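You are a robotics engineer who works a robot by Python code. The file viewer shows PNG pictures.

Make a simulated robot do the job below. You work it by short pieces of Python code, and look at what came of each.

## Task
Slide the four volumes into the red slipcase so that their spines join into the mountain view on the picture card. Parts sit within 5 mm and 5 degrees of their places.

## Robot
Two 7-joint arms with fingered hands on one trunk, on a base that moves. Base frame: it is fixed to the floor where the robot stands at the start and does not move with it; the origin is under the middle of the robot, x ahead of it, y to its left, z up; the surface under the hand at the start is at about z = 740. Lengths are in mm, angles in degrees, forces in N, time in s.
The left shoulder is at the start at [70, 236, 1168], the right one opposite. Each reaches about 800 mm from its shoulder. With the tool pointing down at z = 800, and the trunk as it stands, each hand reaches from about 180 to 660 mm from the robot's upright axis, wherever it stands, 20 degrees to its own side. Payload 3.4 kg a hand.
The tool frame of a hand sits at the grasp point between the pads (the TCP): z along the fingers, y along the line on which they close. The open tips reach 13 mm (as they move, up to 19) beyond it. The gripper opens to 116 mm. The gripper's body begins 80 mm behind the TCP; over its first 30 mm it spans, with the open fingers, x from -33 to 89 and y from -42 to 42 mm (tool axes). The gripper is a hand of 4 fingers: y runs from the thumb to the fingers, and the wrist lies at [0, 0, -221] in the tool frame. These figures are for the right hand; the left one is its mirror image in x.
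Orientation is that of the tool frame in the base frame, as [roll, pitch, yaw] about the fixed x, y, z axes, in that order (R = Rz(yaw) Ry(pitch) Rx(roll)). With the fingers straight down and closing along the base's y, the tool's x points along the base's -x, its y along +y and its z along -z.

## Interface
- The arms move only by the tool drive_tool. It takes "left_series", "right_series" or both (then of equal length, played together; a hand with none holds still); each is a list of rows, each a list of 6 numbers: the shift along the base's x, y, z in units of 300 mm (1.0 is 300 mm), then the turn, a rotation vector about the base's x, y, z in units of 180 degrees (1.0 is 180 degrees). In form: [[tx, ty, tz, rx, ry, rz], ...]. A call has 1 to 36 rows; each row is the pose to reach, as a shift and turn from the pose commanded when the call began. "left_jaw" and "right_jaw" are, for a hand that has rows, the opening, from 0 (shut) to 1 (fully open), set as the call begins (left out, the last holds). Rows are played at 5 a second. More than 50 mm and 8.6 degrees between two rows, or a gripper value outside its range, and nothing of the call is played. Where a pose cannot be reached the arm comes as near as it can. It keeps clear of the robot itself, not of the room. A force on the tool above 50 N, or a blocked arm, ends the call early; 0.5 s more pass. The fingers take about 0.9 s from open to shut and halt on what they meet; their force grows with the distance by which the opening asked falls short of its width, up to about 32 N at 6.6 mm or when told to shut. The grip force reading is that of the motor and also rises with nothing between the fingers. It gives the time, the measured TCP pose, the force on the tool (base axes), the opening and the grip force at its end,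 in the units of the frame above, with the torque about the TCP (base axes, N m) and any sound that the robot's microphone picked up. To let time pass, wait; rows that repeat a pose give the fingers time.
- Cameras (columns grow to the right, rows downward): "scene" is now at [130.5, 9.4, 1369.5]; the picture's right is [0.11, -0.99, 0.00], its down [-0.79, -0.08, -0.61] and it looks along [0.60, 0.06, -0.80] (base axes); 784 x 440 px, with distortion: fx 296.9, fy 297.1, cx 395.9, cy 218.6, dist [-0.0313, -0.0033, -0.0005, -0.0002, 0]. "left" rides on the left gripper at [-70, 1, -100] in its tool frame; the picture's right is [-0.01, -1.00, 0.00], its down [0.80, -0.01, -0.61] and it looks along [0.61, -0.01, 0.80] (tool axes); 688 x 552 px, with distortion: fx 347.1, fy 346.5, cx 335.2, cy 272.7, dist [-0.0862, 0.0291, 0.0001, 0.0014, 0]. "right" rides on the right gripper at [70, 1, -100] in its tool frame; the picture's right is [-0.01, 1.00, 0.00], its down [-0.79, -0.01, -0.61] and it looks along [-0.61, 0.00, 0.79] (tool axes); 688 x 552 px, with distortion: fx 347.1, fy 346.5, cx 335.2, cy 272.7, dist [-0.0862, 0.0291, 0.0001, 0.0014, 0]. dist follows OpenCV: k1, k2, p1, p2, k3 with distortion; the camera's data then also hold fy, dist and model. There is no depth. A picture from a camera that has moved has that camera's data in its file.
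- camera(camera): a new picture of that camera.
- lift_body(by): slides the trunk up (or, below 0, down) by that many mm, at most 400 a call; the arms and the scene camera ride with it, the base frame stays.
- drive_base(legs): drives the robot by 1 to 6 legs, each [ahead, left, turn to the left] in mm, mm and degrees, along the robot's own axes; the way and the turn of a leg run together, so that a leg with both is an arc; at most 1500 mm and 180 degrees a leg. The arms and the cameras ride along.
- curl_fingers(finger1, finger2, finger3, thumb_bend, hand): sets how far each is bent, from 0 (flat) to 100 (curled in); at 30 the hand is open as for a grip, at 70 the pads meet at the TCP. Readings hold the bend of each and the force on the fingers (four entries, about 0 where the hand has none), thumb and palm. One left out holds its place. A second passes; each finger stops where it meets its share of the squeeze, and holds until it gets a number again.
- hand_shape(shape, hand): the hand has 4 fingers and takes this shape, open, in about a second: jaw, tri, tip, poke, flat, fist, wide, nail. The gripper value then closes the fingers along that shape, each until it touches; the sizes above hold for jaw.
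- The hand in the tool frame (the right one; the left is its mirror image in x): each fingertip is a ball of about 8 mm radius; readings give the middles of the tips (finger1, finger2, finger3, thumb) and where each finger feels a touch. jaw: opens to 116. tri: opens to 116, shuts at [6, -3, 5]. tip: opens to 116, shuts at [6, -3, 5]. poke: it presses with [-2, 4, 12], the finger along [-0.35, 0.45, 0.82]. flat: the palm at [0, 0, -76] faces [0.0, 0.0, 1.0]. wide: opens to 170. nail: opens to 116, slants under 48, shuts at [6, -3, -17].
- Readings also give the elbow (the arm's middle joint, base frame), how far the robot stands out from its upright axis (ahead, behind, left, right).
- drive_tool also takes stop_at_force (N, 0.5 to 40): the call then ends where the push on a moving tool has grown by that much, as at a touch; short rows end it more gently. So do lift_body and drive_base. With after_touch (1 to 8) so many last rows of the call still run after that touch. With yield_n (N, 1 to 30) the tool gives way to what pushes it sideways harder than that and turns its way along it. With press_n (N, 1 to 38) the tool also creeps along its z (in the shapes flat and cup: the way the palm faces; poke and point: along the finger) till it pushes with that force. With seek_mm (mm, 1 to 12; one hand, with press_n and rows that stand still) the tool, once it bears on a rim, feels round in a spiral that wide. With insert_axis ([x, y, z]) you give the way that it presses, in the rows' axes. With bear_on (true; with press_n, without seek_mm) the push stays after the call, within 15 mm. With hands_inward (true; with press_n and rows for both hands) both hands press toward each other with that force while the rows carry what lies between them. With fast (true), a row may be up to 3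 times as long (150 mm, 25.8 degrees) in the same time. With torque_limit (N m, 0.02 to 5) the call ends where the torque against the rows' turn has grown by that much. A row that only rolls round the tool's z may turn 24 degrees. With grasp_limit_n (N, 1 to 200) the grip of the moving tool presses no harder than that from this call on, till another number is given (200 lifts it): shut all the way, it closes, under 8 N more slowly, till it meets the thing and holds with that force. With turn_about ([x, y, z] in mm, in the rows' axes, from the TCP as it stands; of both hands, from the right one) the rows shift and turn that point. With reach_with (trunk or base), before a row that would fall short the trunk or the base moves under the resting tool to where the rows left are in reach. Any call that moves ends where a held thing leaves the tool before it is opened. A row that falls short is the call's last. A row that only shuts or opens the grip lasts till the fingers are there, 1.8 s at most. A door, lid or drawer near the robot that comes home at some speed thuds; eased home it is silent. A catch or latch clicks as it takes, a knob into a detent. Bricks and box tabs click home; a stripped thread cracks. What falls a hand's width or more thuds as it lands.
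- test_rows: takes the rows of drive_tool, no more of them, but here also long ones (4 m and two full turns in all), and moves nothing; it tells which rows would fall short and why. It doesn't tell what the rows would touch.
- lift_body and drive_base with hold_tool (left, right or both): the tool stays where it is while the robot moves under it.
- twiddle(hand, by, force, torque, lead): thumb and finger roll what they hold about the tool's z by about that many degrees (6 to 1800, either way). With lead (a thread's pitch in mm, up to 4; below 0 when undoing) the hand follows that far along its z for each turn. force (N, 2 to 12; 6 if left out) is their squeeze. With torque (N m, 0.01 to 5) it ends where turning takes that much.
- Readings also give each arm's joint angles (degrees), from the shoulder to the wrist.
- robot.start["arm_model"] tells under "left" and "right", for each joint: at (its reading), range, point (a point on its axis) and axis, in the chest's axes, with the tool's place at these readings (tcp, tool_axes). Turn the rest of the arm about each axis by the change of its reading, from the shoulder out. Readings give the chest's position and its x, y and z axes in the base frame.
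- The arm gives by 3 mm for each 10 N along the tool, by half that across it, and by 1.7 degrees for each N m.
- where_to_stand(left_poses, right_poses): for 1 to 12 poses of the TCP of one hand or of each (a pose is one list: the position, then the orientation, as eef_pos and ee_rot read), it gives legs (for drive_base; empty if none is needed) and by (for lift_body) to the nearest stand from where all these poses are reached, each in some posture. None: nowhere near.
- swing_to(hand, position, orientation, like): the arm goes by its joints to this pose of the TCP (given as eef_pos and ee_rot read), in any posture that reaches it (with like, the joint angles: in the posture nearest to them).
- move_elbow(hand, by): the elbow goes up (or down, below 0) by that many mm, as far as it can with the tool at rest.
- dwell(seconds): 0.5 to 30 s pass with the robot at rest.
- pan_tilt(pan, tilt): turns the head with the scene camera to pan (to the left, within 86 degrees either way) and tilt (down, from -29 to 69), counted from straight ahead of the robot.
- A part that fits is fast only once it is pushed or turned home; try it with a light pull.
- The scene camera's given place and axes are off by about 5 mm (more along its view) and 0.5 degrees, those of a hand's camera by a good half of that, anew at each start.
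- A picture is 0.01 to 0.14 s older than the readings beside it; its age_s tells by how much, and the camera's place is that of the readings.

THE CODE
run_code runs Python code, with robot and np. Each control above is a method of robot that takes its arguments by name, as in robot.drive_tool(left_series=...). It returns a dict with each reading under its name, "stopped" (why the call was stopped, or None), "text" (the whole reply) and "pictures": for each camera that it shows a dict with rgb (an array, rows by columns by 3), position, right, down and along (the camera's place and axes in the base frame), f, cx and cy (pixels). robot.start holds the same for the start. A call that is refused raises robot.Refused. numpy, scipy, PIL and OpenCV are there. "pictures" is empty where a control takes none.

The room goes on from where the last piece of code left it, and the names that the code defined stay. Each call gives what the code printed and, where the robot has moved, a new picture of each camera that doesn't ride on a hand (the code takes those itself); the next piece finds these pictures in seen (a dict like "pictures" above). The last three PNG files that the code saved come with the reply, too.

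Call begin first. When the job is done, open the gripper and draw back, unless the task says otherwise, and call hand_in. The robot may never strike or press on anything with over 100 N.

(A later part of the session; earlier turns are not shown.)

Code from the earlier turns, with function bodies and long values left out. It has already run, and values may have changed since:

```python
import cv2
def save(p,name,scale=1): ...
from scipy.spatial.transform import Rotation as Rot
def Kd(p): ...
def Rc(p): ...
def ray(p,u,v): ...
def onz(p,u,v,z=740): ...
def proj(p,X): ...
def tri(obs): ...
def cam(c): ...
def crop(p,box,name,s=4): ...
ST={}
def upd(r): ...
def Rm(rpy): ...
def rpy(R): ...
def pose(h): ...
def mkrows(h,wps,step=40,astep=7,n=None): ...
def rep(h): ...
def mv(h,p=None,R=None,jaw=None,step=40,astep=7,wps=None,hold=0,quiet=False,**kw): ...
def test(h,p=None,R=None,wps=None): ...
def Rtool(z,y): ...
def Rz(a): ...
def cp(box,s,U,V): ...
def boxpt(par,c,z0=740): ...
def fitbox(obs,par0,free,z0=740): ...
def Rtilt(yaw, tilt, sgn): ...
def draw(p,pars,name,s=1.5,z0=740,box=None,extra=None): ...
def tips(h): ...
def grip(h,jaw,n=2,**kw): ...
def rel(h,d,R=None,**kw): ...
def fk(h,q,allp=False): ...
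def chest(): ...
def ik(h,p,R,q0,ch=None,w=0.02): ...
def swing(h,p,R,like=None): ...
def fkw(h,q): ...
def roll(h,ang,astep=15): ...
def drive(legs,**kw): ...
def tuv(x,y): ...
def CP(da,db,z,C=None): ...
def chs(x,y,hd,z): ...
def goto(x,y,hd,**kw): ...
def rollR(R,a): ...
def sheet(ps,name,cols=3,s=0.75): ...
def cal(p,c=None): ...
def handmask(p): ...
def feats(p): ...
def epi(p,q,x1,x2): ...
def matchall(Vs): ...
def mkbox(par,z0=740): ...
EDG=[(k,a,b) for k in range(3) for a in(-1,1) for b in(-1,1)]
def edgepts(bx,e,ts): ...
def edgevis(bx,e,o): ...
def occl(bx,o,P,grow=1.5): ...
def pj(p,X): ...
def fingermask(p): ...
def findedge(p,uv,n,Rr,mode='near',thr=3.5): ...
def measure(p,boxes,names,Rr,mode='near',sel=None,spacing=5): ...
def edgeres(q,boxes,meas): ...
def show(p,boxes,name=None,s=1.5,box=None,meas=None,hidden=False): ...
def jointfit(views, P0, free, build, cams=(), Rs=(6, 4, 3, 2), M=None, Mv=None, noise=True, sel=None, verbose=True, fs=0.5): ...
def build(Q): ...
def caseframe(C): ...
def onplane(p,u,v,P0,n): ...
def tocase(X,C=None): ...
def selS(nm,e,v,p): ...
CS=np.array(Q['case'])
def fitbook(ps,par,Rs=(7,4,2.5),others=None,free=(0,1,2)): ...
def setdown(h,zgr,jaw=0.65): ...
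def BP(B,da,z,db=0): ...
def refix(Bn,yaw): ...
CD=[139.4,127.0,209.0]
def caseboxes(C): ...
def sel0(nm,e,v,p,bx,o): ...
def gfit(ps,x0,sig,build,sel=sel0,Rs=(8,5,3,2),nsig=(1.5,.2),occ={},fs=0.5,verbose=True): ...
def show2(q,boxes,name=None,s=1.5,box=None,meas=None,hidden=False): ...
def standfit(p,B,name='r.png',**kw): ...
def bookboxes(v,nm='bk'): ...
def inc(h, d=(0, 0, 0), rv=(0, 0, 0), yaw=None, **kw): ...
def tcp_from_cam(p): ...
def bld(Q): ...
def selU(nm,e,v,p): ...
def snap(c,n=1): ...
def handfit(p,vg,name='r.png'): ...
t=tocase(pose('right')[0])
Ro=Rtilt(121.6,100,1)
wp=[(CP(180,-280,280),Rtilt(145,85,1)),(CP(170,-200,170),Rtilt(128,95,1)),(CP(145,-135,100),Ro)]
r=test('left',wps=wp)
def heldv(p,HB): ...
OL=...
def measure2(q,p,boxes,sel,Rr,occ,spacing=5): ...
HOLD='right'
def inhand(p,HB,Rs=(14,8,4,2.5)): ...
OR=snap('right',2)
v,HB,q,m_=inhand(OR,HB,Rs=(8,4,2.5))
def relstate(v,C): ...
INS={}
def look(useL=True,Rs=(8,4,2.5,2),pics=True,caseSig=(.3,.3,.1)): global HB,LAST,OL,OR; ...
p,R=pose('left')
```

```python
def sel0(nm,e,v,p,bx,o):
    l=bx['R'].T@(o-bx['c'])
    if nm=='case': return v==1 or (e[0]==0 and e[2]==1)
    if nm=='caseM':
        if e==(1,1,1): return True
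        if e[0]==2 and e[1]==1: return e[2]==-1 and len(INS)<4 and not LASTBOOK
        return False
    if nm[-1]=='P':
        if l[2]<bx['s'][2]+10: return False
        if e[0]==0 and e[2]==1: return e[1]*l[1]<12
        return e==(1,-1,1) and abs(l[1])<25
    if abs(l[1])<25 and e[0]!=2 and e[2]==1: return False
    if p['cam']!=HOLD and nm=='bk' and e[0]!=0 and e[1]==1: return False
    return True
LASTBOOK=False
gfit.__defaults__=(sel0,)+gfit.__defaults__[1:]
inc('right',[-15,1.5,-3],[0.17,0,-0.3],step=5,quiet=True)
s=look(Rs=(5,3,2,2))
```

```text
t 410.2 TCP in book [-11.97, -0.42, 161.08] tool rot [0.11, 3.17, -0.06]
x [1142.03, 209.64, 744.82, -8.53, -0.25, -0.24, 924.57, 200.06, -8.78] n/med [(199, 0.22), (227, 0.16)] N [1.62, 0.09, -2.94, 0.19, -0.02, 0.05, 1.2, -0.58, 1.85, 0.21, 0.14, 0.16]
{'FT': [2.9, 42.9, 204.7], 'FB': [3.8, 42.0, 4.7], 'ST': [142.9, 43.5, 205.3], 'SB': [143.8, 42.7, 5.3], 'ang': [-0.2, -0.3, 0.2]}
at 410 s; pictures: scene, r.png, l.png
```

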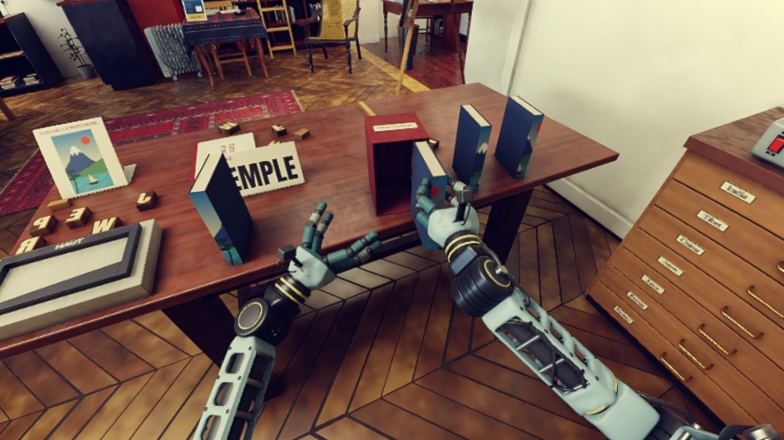

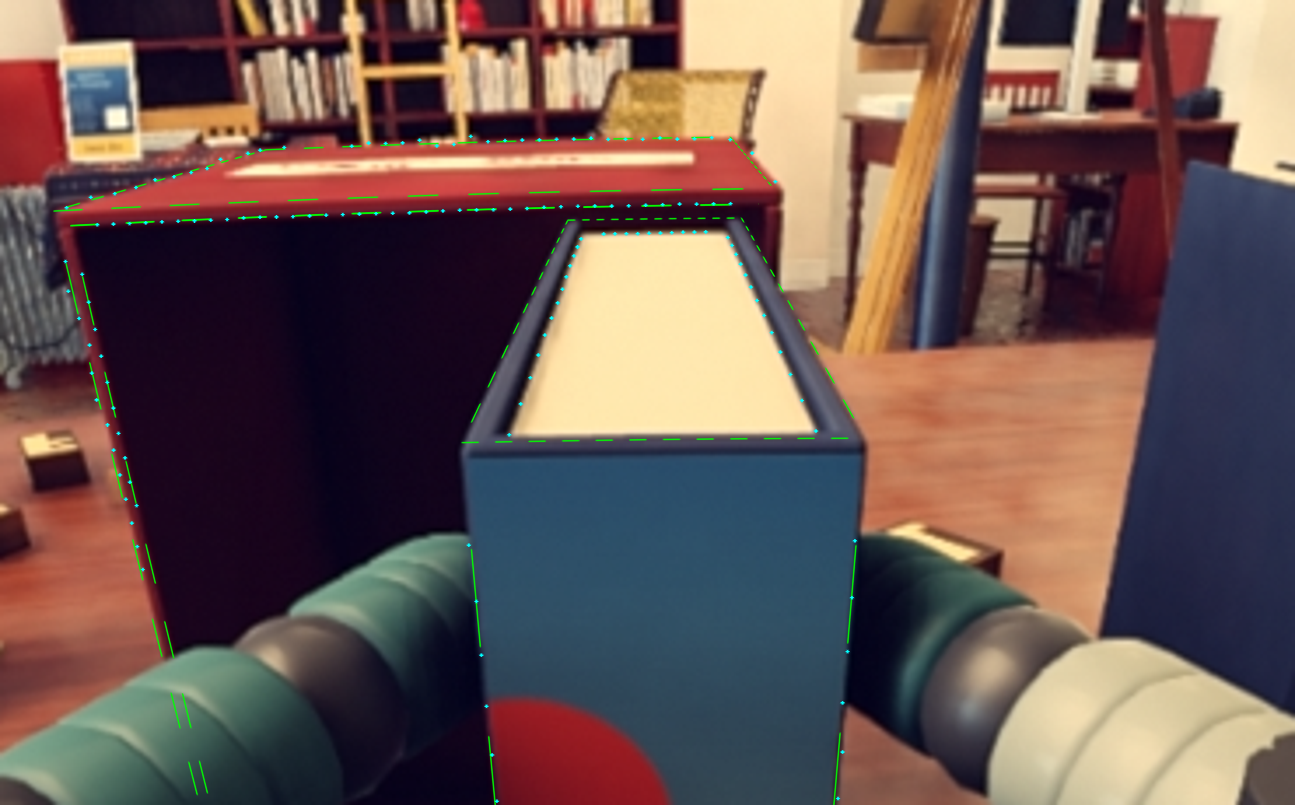

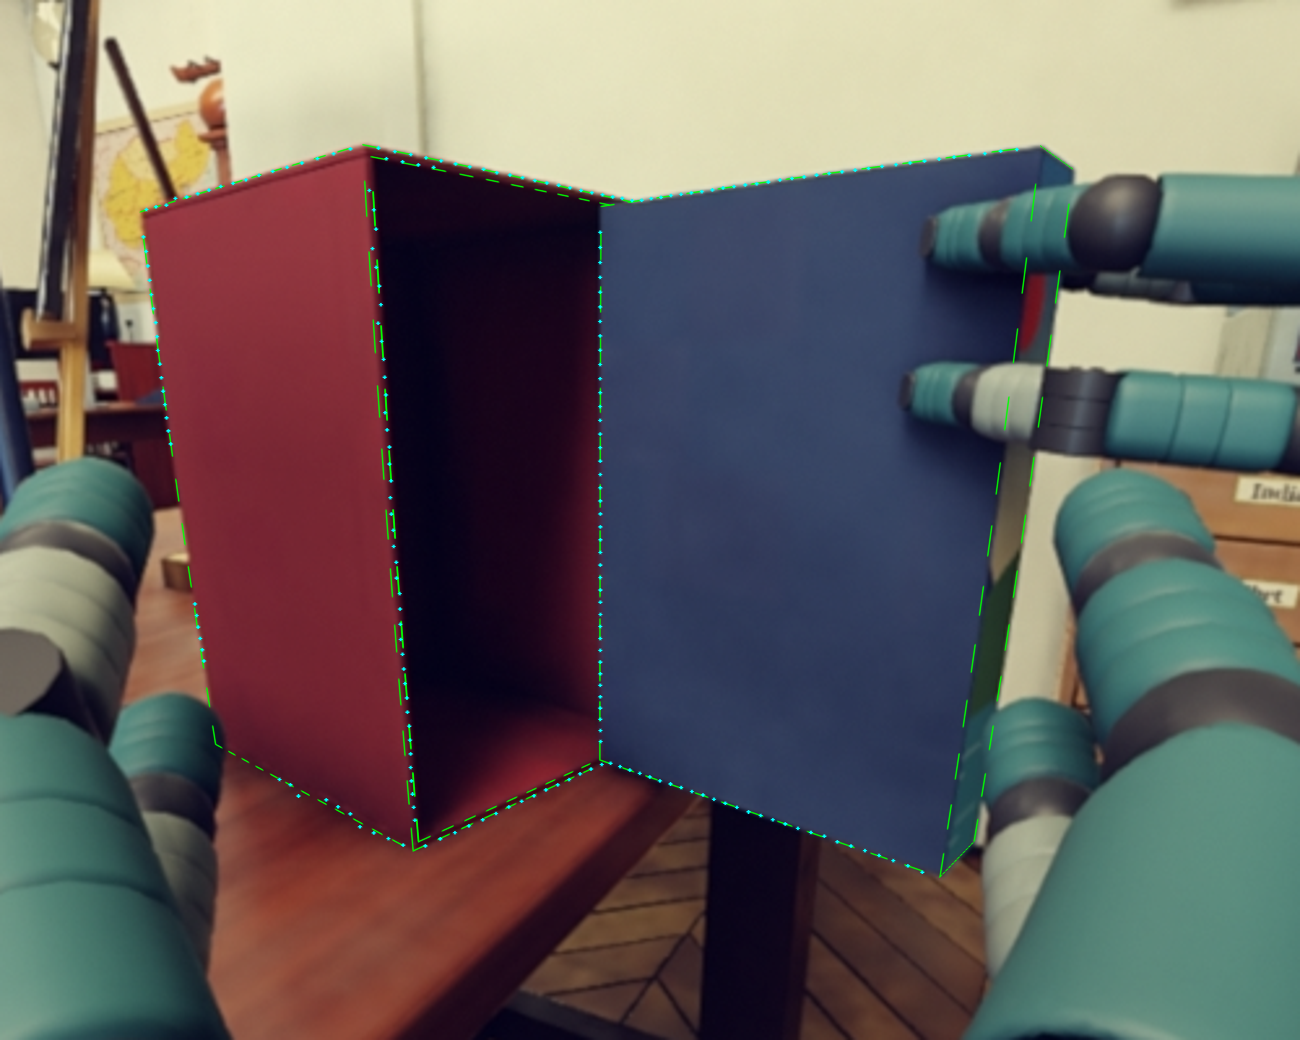

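```python
r=inc('right',[-22,0,0],[0.2,0.25,0],step=4,stop_at_force=2.5,hold=2);print(ST['right_mean force'])
s=look(Rs=(5,3,2,2),caseSig=(2,2,1))
```

```text
right pos [1108.1  213.7  905.6] rot [  3.  -86.6 -12. ] F [ 0.3  0.4 -5.7] M [-0.06, -0.33, 0.02] w 25.8 g 32.0 q [ 10.2  27.2 -25.9 118.1 -37.1 -40.9 149.4] elb [1589.2  304.   802.2]
[-0.19, 0.17, -5.75]
t 412.4 TCP in book [-11.99, -0.49, 160.88] tool rot [0.03, 4.34, 0.24]
x [1121.05, 212.91, 744.09, -8.51, 0.32, 0.15, 923.87, 199.07, -9.16] n/med [(184, 0.32), (176, 0.18)] N [0.43, 1.48, -1.66, -0.06, -0.04, -0.13, -0.5, 0.2, 1.42, 0.17, 0.12, -0.08]
{'FT': [-16.1, 43.0, 205.4], 'FB': [-17.2, 43.4, 5.4], 'ST': [123.9, 44.5, 204.6], 'SB': [122.8, 45.0, 4.6], 'ang': [0.1, 0.3, 0.7]}
at 412 s; pictures: scene, r.png, l.png
```

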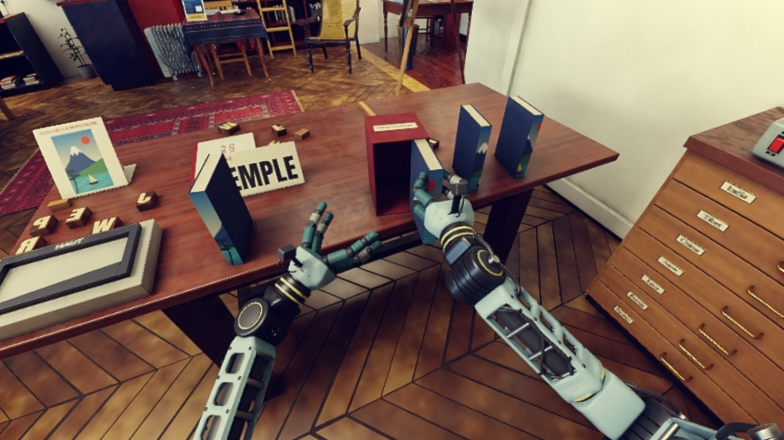

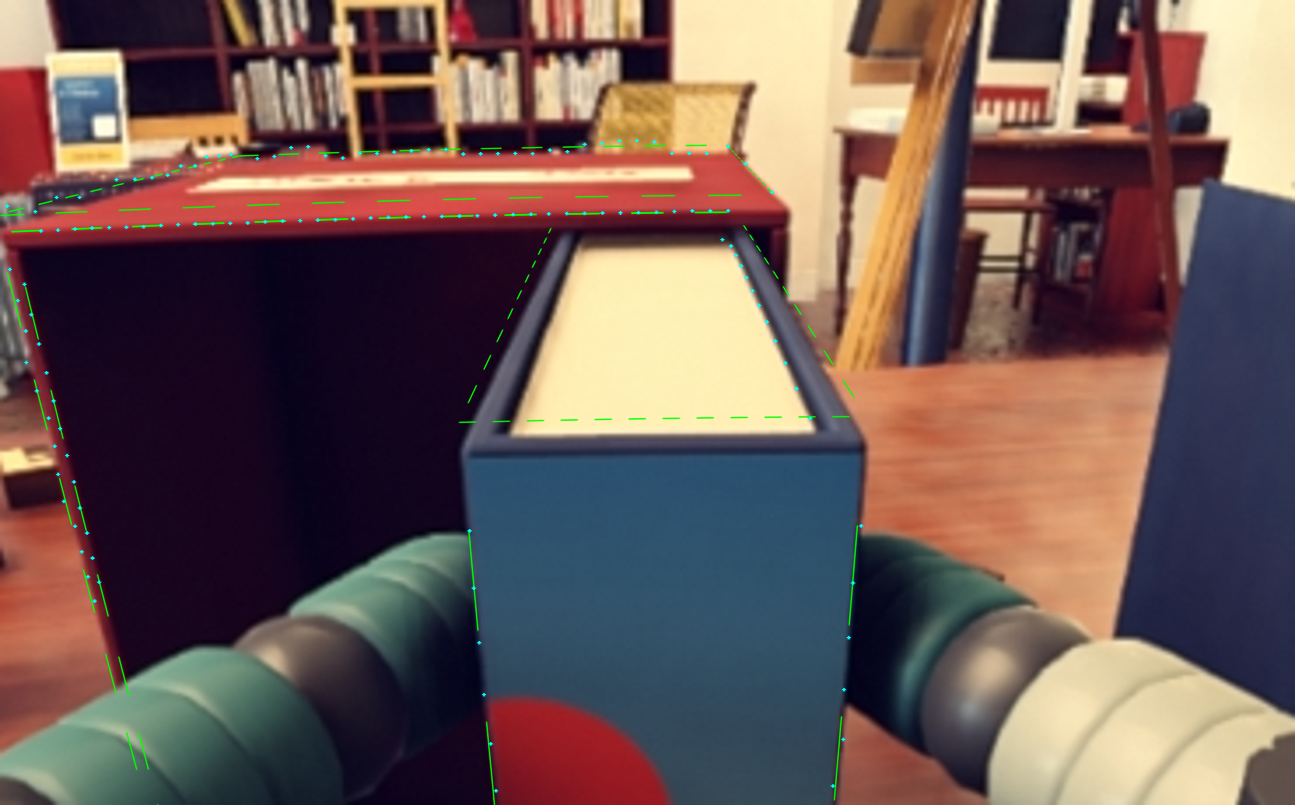

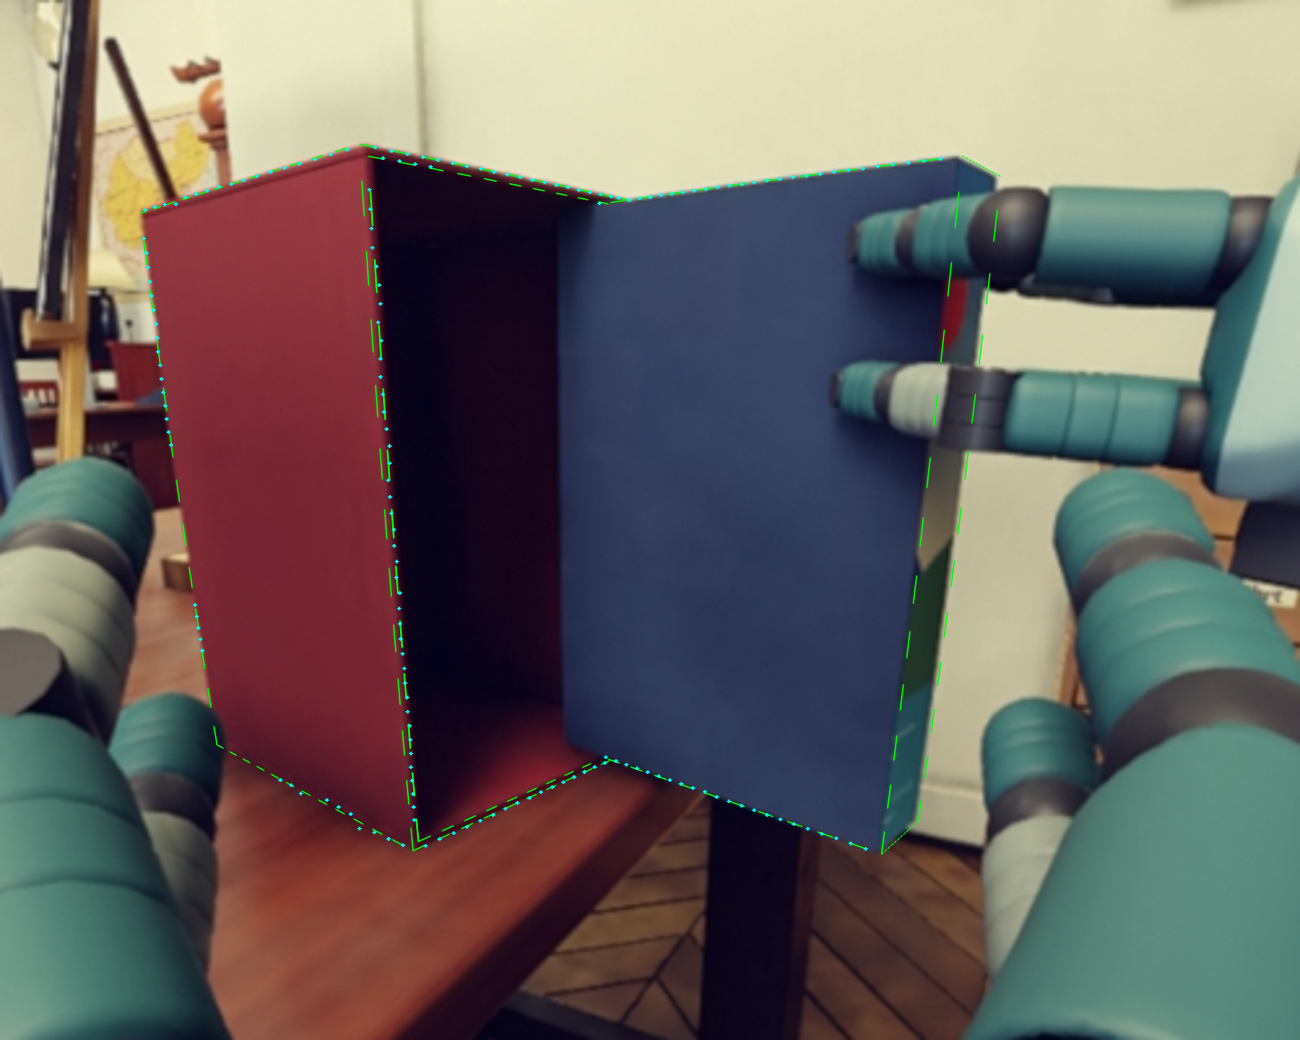

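```python
r=inc('right',[-85,0,-0.3],step=5,stop_at_force=2.5,hold=2);print(ST['right_mean force'])
OR=snap('right',2);OL2=snap('left',2)
crop(OR,(100,0,560,300),'r.png',3)
show2(LAST[1][1]|{'rgb':OL2['rgb']},caseboxes(LAST[0][6:9]),'l.png',s=2.2,box=(100,0,600,400))
```

```text
right pos [1023.1  226.2  905.1] rot [  3.1 -86.5 -12.2] F [ 0.1 -0.2 -5.6] M [-0.03, -0.34, 0.01] w 25.8 g 31.9 q [ 24.2  19.8 -26.1  97.1 -35.5 -32.8 148.2] elb [1525.6  280.4  816.4]
[-0.04, 0.04, -5.55]
at 417 s; pictures: scene, r.png, l.png
```

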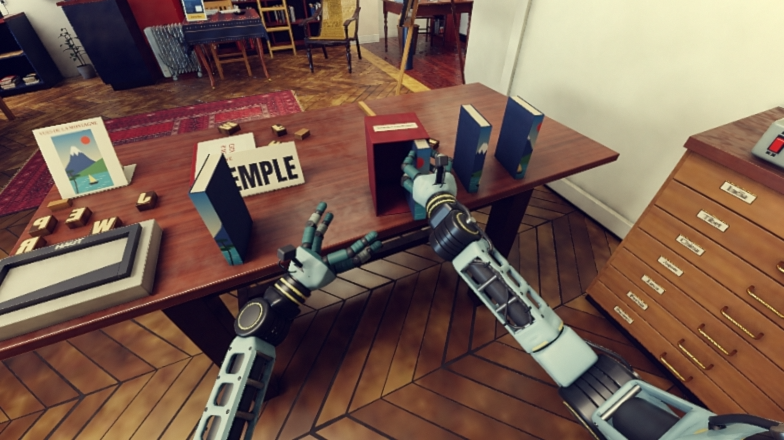

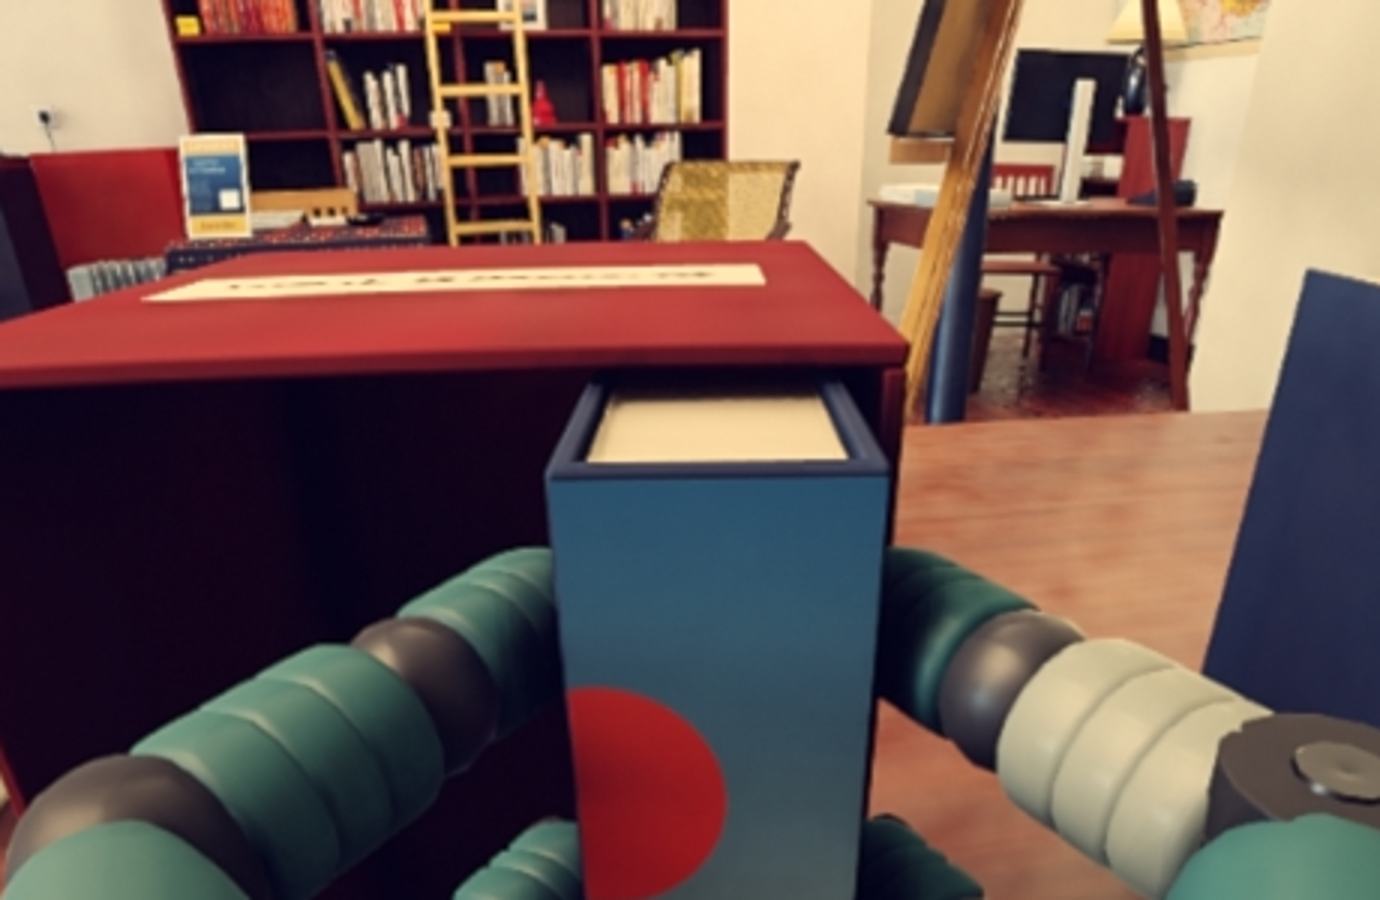

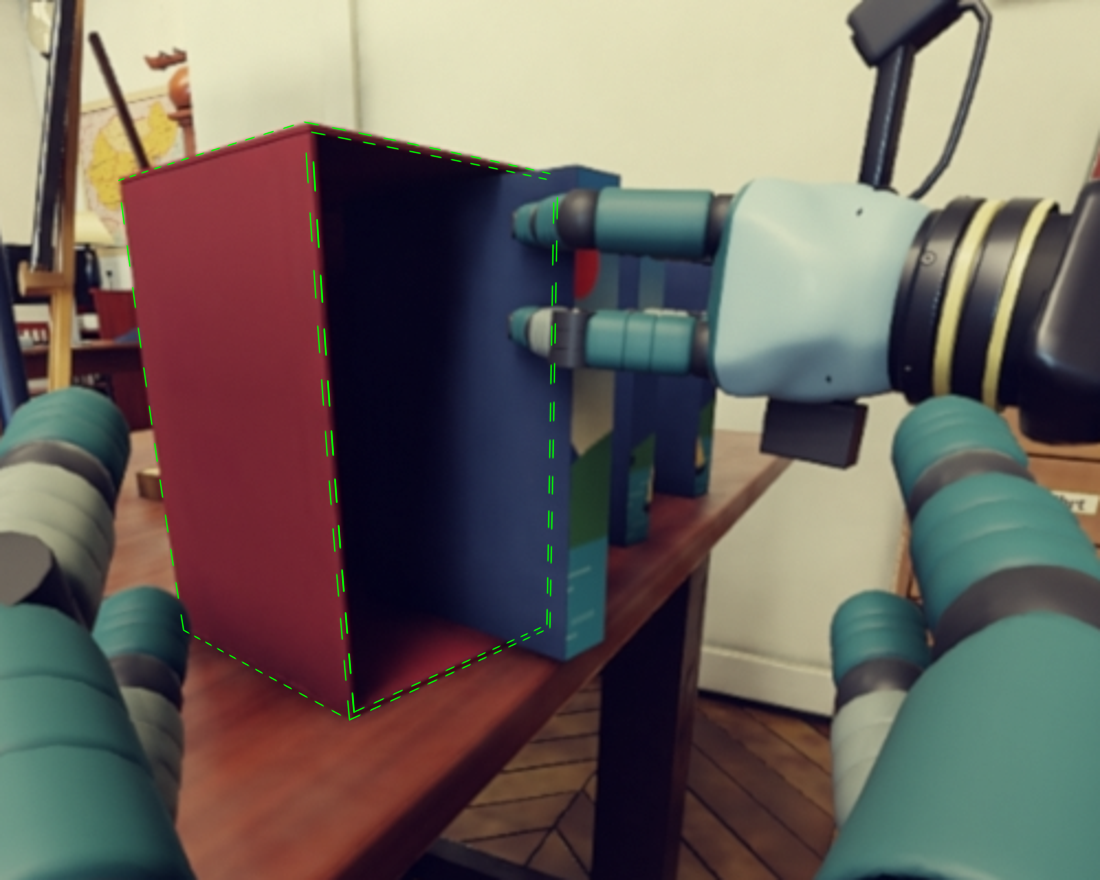

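```python
def imshift(p1,p2,box):
    f=lambda p:cv2.cvtColor(p['rgb'],cv2.COLOR_RGB2GRAY)[box[1]:box[3],box[0]:box[2]].astype(np.float32)
    w=np.eye(2,3,dtype=np.float32)
    cc,w=cv2.findTransformECC(f(p1),f(p2),w,cv2.MOTION_TRANSLATION,(3,50,1e-4));return np.round(w[:,2],2).tolist()
r=inc('right',[-4,3.3,-0.7],step=1.5,hold=3);print(ST['right_mean force'])
OR=snap('right',2);OL3=snap('left',2)
print(imshift(OL2,OL3,(145,40,290,160)),imshift(OL2,OL3,(230,280,300,340)))
crop(OR,(250,70,450,220),'r.png',6)
```

```text
right pos [1019.3  230.8  904.6] rot [  3.1 -86.5 -12.2] F [ 0.3 -0.3 -5.3] M [-0.06, -0.32, 0.01] w 25.8 g 31.7 q [ 24.7  19.7 -25.9  96.1 -35.4 -32.  148.3] elb [1521.6  278.9  816.4]
[-0.01, 0.0, -5.61]
[0.009999999776482582, -0.0] [0.09000000357627869, -0.019999999552965164]
at 419 s; pictures: scene, r.png
```

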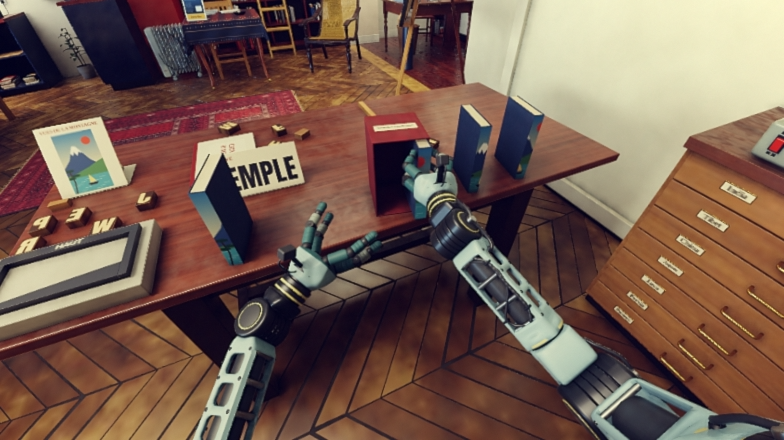

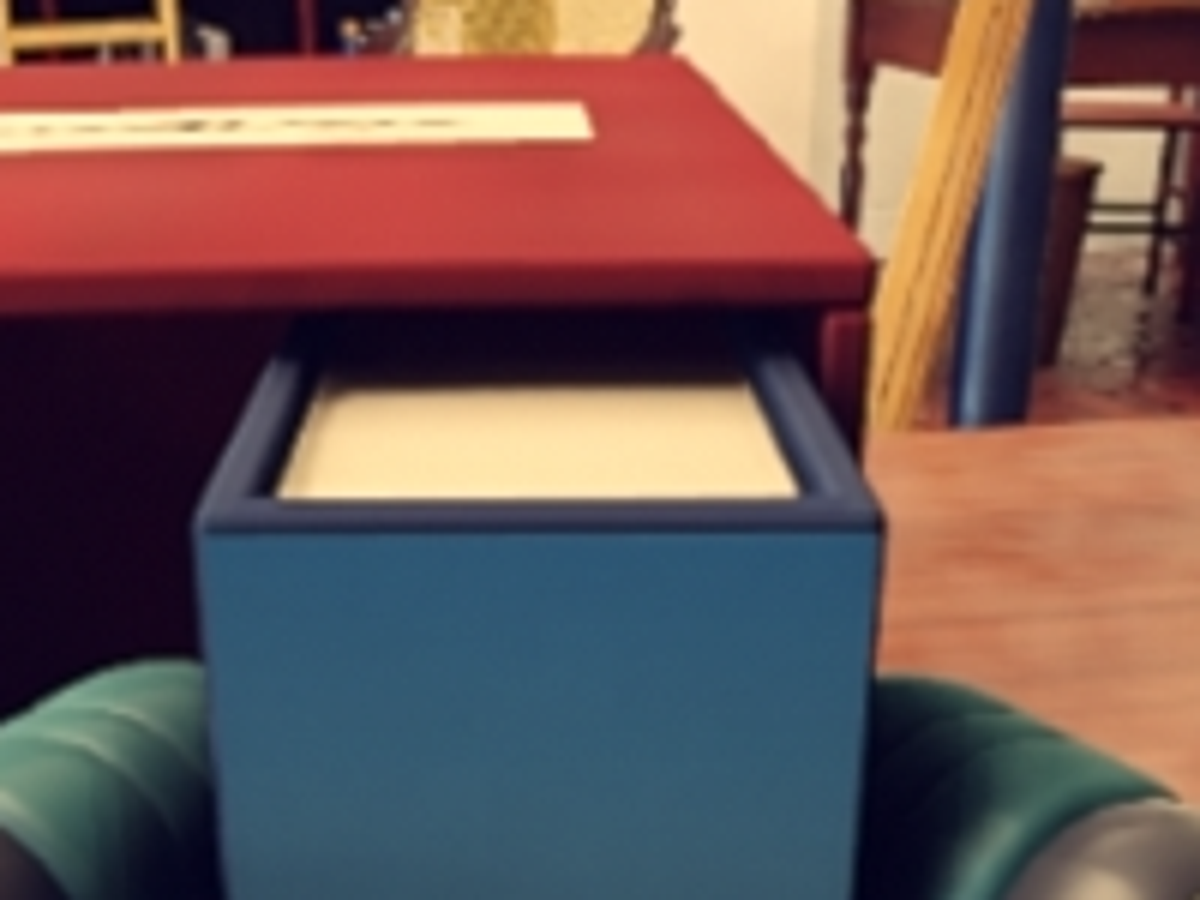

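```python
def fcase(h='right'):
    return np.round(Rz(-CS[2])@np.array(ST[h+'_mean force']),2).tolist(),np.round(Rz(-CS[2])@np.array(ST[h+'_moment']),2).tolist()
r=inc('right',[0,1.2,0],hold=4,quiet=True);print(fcase())
OL4=snap('left',2);print(imshift(OL3,OL4,(145,40,290,160)),imshift(OL3,OL4,(230,280,300,340)))
for i in range(4):
    r=inc('right',[0,0,-1],hold=4,quiet=True);print(fcase())
    if fcase()[0][2]>-2.5: break
OR=snap('right',2);crop(OR,(250,70,450,220),'r.png',5)
```

```text
([-0.33, -0.25, -5.54], [0.01, -0.36, 0.03])
[0.029999999329447746, 0.0] [-0.05000000074505806, -0.10000000149011612]
([0.15, -0.69, -5.26], [0.03, -0.31, 0.06])
([-0.16, -0.19, -2.44], [0.03, -0.23, 0.11])
at 424 s; pictures: scene, r.png
```

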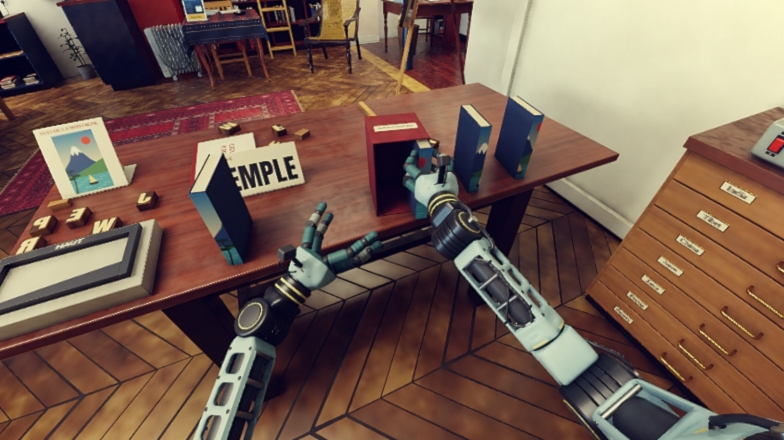

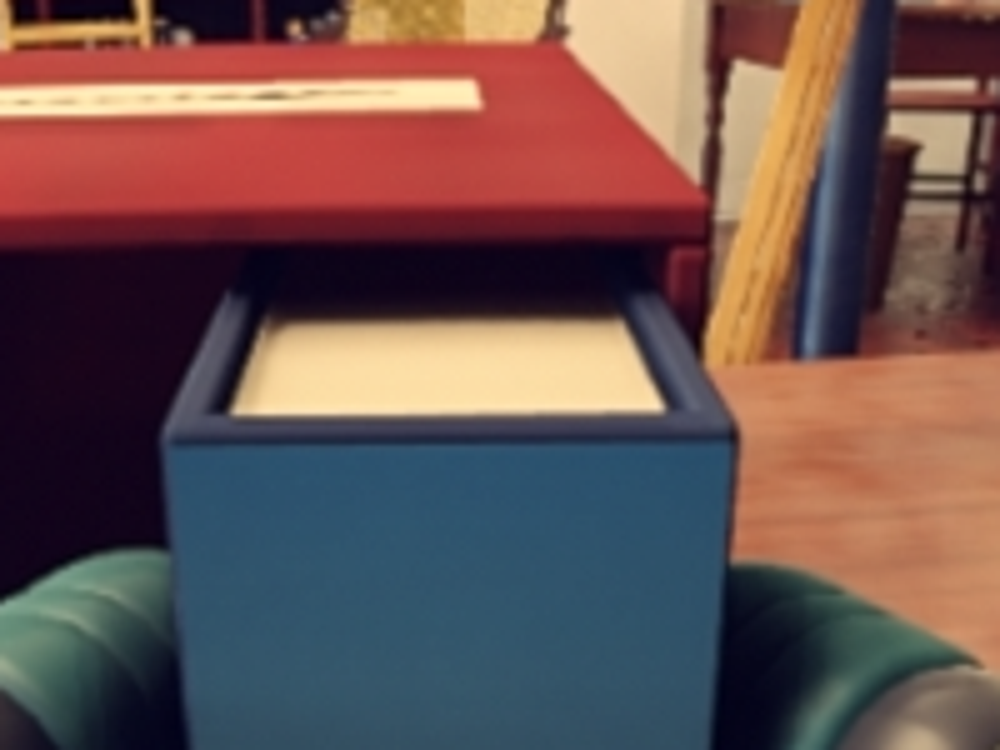

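```python
inc('right',[0,0,-0.6],quiet=True)
grip('right',0.5,n=4)
inc('right',[45,0,0],step=12,quiet=True)
OR=snap('right',2);OL=snap('left',2)
v0=np.r_[CP(33,46,2.5),CS[2],0,0]
def bld(x): return {**bookboxes(x[:6]),**caseboxes(x[6:9])}
def selI(nm,e,v,p,bx,o):
    if nm=='bk': return e[0]==2 and e[1]==1 or e==(1,1,-1) or (p['cam']=='left' and e[0]!=2 and v==1)
    if nm=='bkP': return False
    return sel0(nm,e,v,p,bx,o)
HOLD=None
x,qs,ms=gfit([OR,OL],np.r_[v0,CS[:3]],[3,2,.3,.3,.2,.3,1,1,.4],bld,sel=selI,Rs=(5,3,2),nsig=(2,.3))
HOLD='right'
print({k:np.round(w,1).tolist() for k,w in relstate(x[:6],x[6:9]).items()})
show2(qs[0],bld(x),'r.png',s=2.2,box=(80,0,560,470),meas=ms[0])
show2(qs[1],bld(x),'l.png',s=2.2,box=(100,0,600,400),meas=ms[1])
```

```text
right pos [1021.2  231.8  903.3] rot [  1.6 -86.4 -10.6] F [ 1.2 -0.6  1.4] M [0.0, -0.01, 0.0] w 57.8 g 0.1 q [ 24.5  19.8 -25.5  95.8 -35.3 -31.4 148.4] elb [1523.6  282.2  817. ]
  tips [[18.9, 37.2, 3.9], [-18.6, 37.0, 4.0], [-19.1, -36.6, 3.5], [19.7, -37.1, 3.6]] ff [0.0, 0.1, 0.0, 0.0, 0.1, 0.0]
x [1033.1, 230.1, 742.35, -8.61, 0.14, -0.05, 924.97, 199.8, -9.05] n/med [(214, 0.18), (236, 0.22)] N [0.65, -0.51, 0.17, 0.2, 0.12, 0.0, -0.41, -0.19, 1.03, 0.21, -0.02, -0.08]
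{'FT': [-107.2, 46.0, 203.2], 'FB': [-107.7, 45.9, 3.2], 'ST': [32.8, 47.1, 202.8], 'SB': [32.3, 46.9, 2.8], 'ang': [-0.1, 0.1, 0.4]}
at 428 s; pictures: scene, r.png, l.png
```

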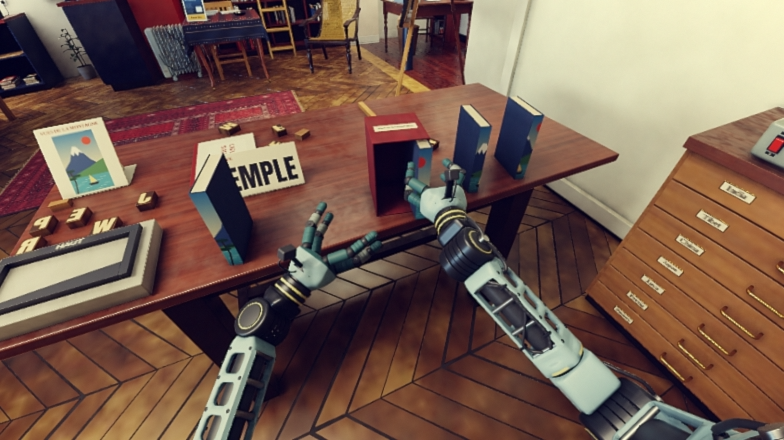

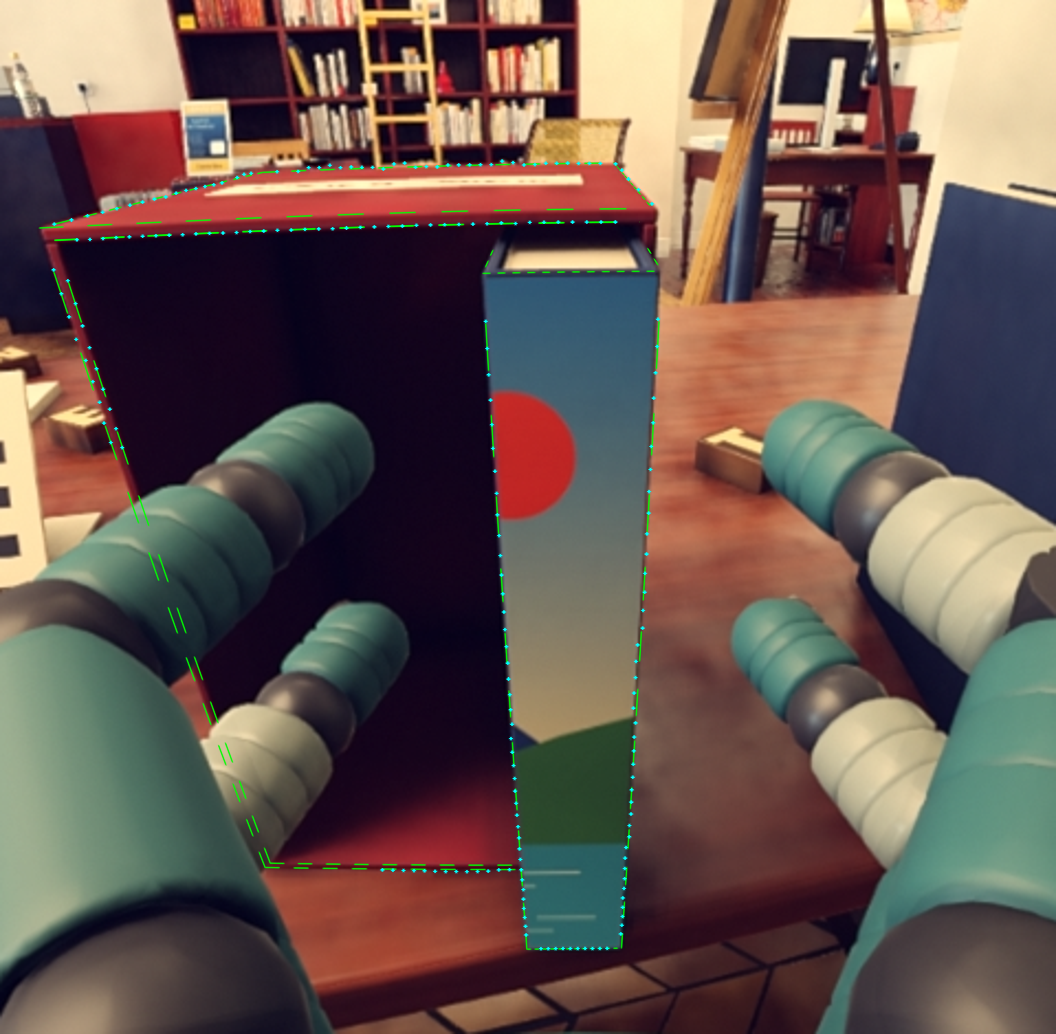

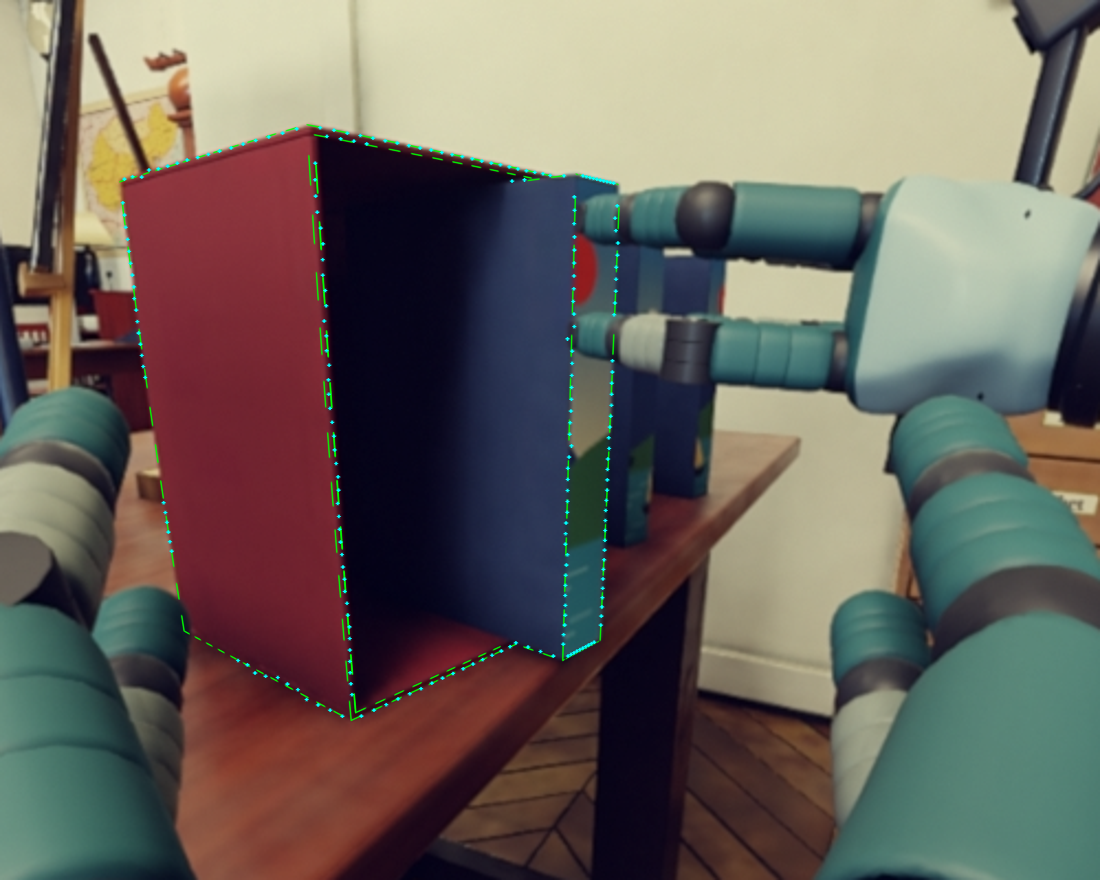

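```python
CS[:3]=[924.8,199.9,-8.9]
inc('right',[0,0,-75],[0,-3.5,0],step=20,jaw=0.0,grasp_limit_n=200)
r=inc('right',[-25,0,0],step=4,stop_at_force=7,hold=2);print(fcase())
OL5=snap('left',2);print(imshift(OL,OL5,(145,40,290,160)),imshift(OL,OL5,(230,280,300,340)))
crop(OL5,(100,0,600,400),'l.png',2)
```

```text
right pos [1064.6  225.3  828.1] rot [ 75.7 -89.7 -84.5] F [-0.1 -0.6  0.5] M [-0.01, -0.05, 0.0] w 25.1 g 0.1 q [  9.8  15.4 -20.   99.7 -43.3 -26.  148.6] elb [1582.6  254.2  784.5]
right pos [1039.9  229.7  829.4] rot [ 73.8 -89.8 -82.7] F [ 2.   0.6 -0.8] M [0.01, 0.01, -0.01] w 0.0 g 32.2 q [ 14.4  13.6 -19.7  93.6 -43.1 -24.1 148.3] elb [1556.9  250.8  789.6]
([1.85, 0.45, -0.14], [0.01, 0.01, -0.01])
[0.12999999523162842, -0.029999999329447746] [-0.11999999731779099, -0.09000000357627869]
at 432 s; pictures: scene, l.png
```

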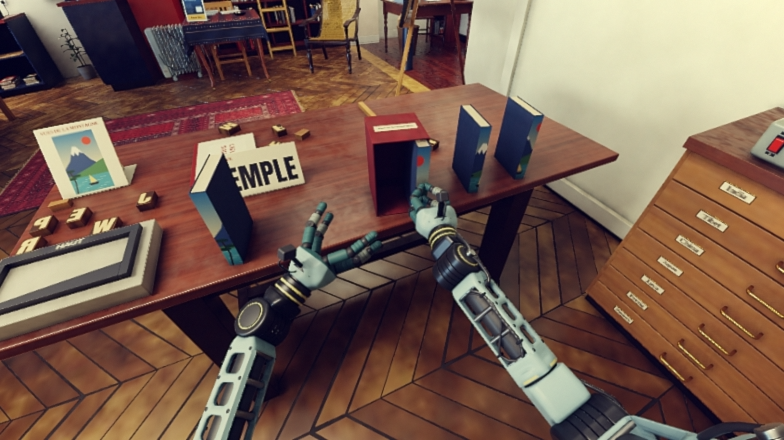

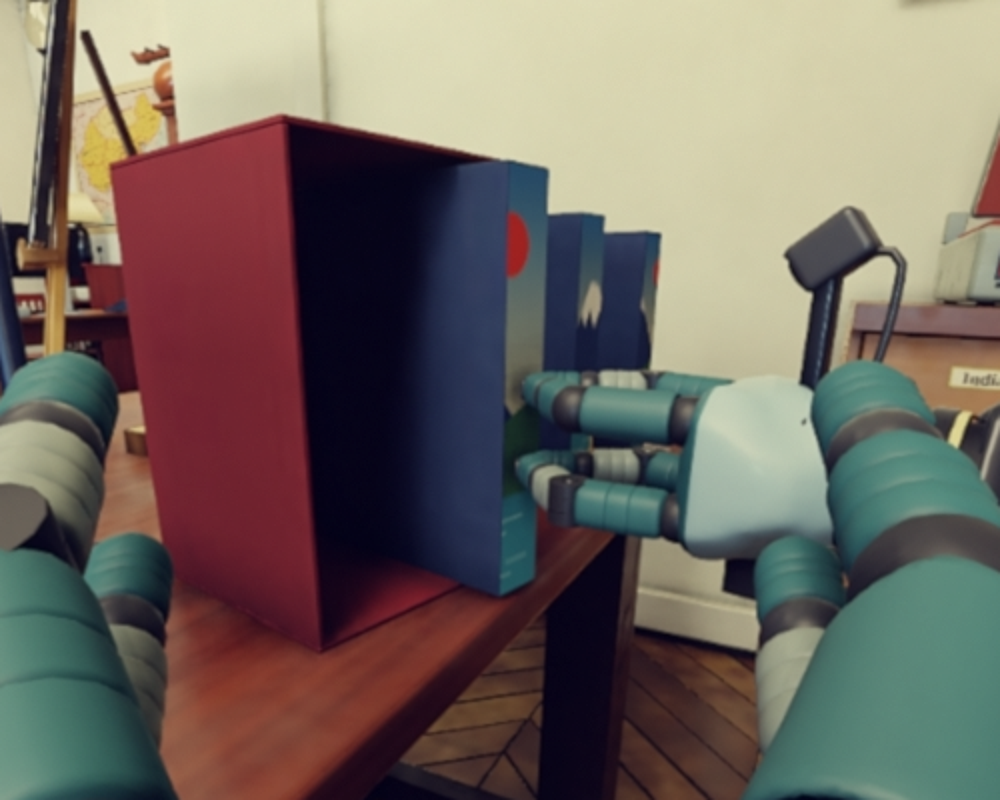

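```python
r=inc('right',[-20,0,0],step=4,stop_at_force=4,hold=2);print(fcase())
OL6=snap('left',2);print(imshift(OL,OL6,(145,40,290,160)),imshift(OL,OL6,(230,280,300,340)))
inc('right',[50,0,0],step=15,quiet=True)
inc('right',[15,-30,75],step=20,jaw=1,hold=2)
def infit(vs,ps,pics=True,Rs=(5,3,2),caseSig=(1,1,.4)):
    # vs: dict name->(a,b) guesses of spine position in the case frame
    global HOLD
    HOLD=None;nm=list(vs)
    def bld(x):
        B=caseboxes(x[:3]);C=list(x[:3])+CD
        for i,n in enumerate(nm):
            a_,b_,yw,ro=x[3+4*i:7+4*i];B[n]=bookboxes(np.r_[CP(a_,b_,2.5,C),x[2]+yw,0,ro],n)[n];B[n]['grow']=-1.5
        return B
    def sel(n,e,v,p,bx,o):
        if n[:2]=='bk': return (e[0]==2 and e[1]==1) or e==(1,1,-1) or (p['cam']=='left' and e==(1,1,1))
        if n=='caseM' and e[0]==2 and len(nm)==4: return False
        if n=='case' and e==(1,1,-1) and len(nm)==4: return False
        return sel0(n,e,v,p,bx,o)
    x0=np.r_[CS[:3],np.concatenate([[vs[n][0],vs[n][1],0,0] for n in nm])]
    x,qs,ms=gfit(ps,x0,list(caseSig)+[3,1.5,.3,.2]*len(nm),bld,sel=sel,Rs=Rs,nsig=(2,.3))
    HOLD='right'
    if pics:
        for q,m_ in zip(qs,ms): show2(q,bld(x),q['cam'][0]+'.png',s=2.4,box=(110,0,560,460) if q['cam']=='right' else (100,0,500,400),meas=m_)
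    return x
OR=snap('right',2);OL=snap('left',2)
x=infit({'bk4':(8,46)},[OR,OL])
```

```text
right pos [1021.1  233.   828.6] rot [ 75.4 -89.8 -84.2] F [ 1.9 -1.6 -0.1] M [-0.01, 0.05, 0.0] w 0.0 g 31.6 q [ 18.   12.  -19.2  88.4 -43.3 -22.2 148.2] elb [1540.1  242.8  796.6]
([1.41, 0.48, -0.67], [-0.02, 0.05, 0.0])
[0.20000000298023224, -0.12999999523162842] [-0.019999999552965164, -0.3499999940395355]
right pos [1080.7  193.3  901.2] rot [ 102.6  -89.8 -111.4] F [-0.1  0.4  0.9] M [-0.03, 0.01, 0.0] w 114.7 g 0.0 q [ 13.6  17.1 -24.4 112.5 -31.7 -40.9 137.1] elb [1564.5  259.2  793.6]
x [925.01, 199.71, -8.9, 8.22, 45.98, 0.09, 0.04] n/med [(311, 0.24), (223, 0.33)] N [0.56, 0.17, 0.45, 0.14, 0.13, -0.02, -0.49, 0.58, 0.72, 0.08, -0.12, 0.07]
at 437 s; pictures: scene, r.png, l.png
```

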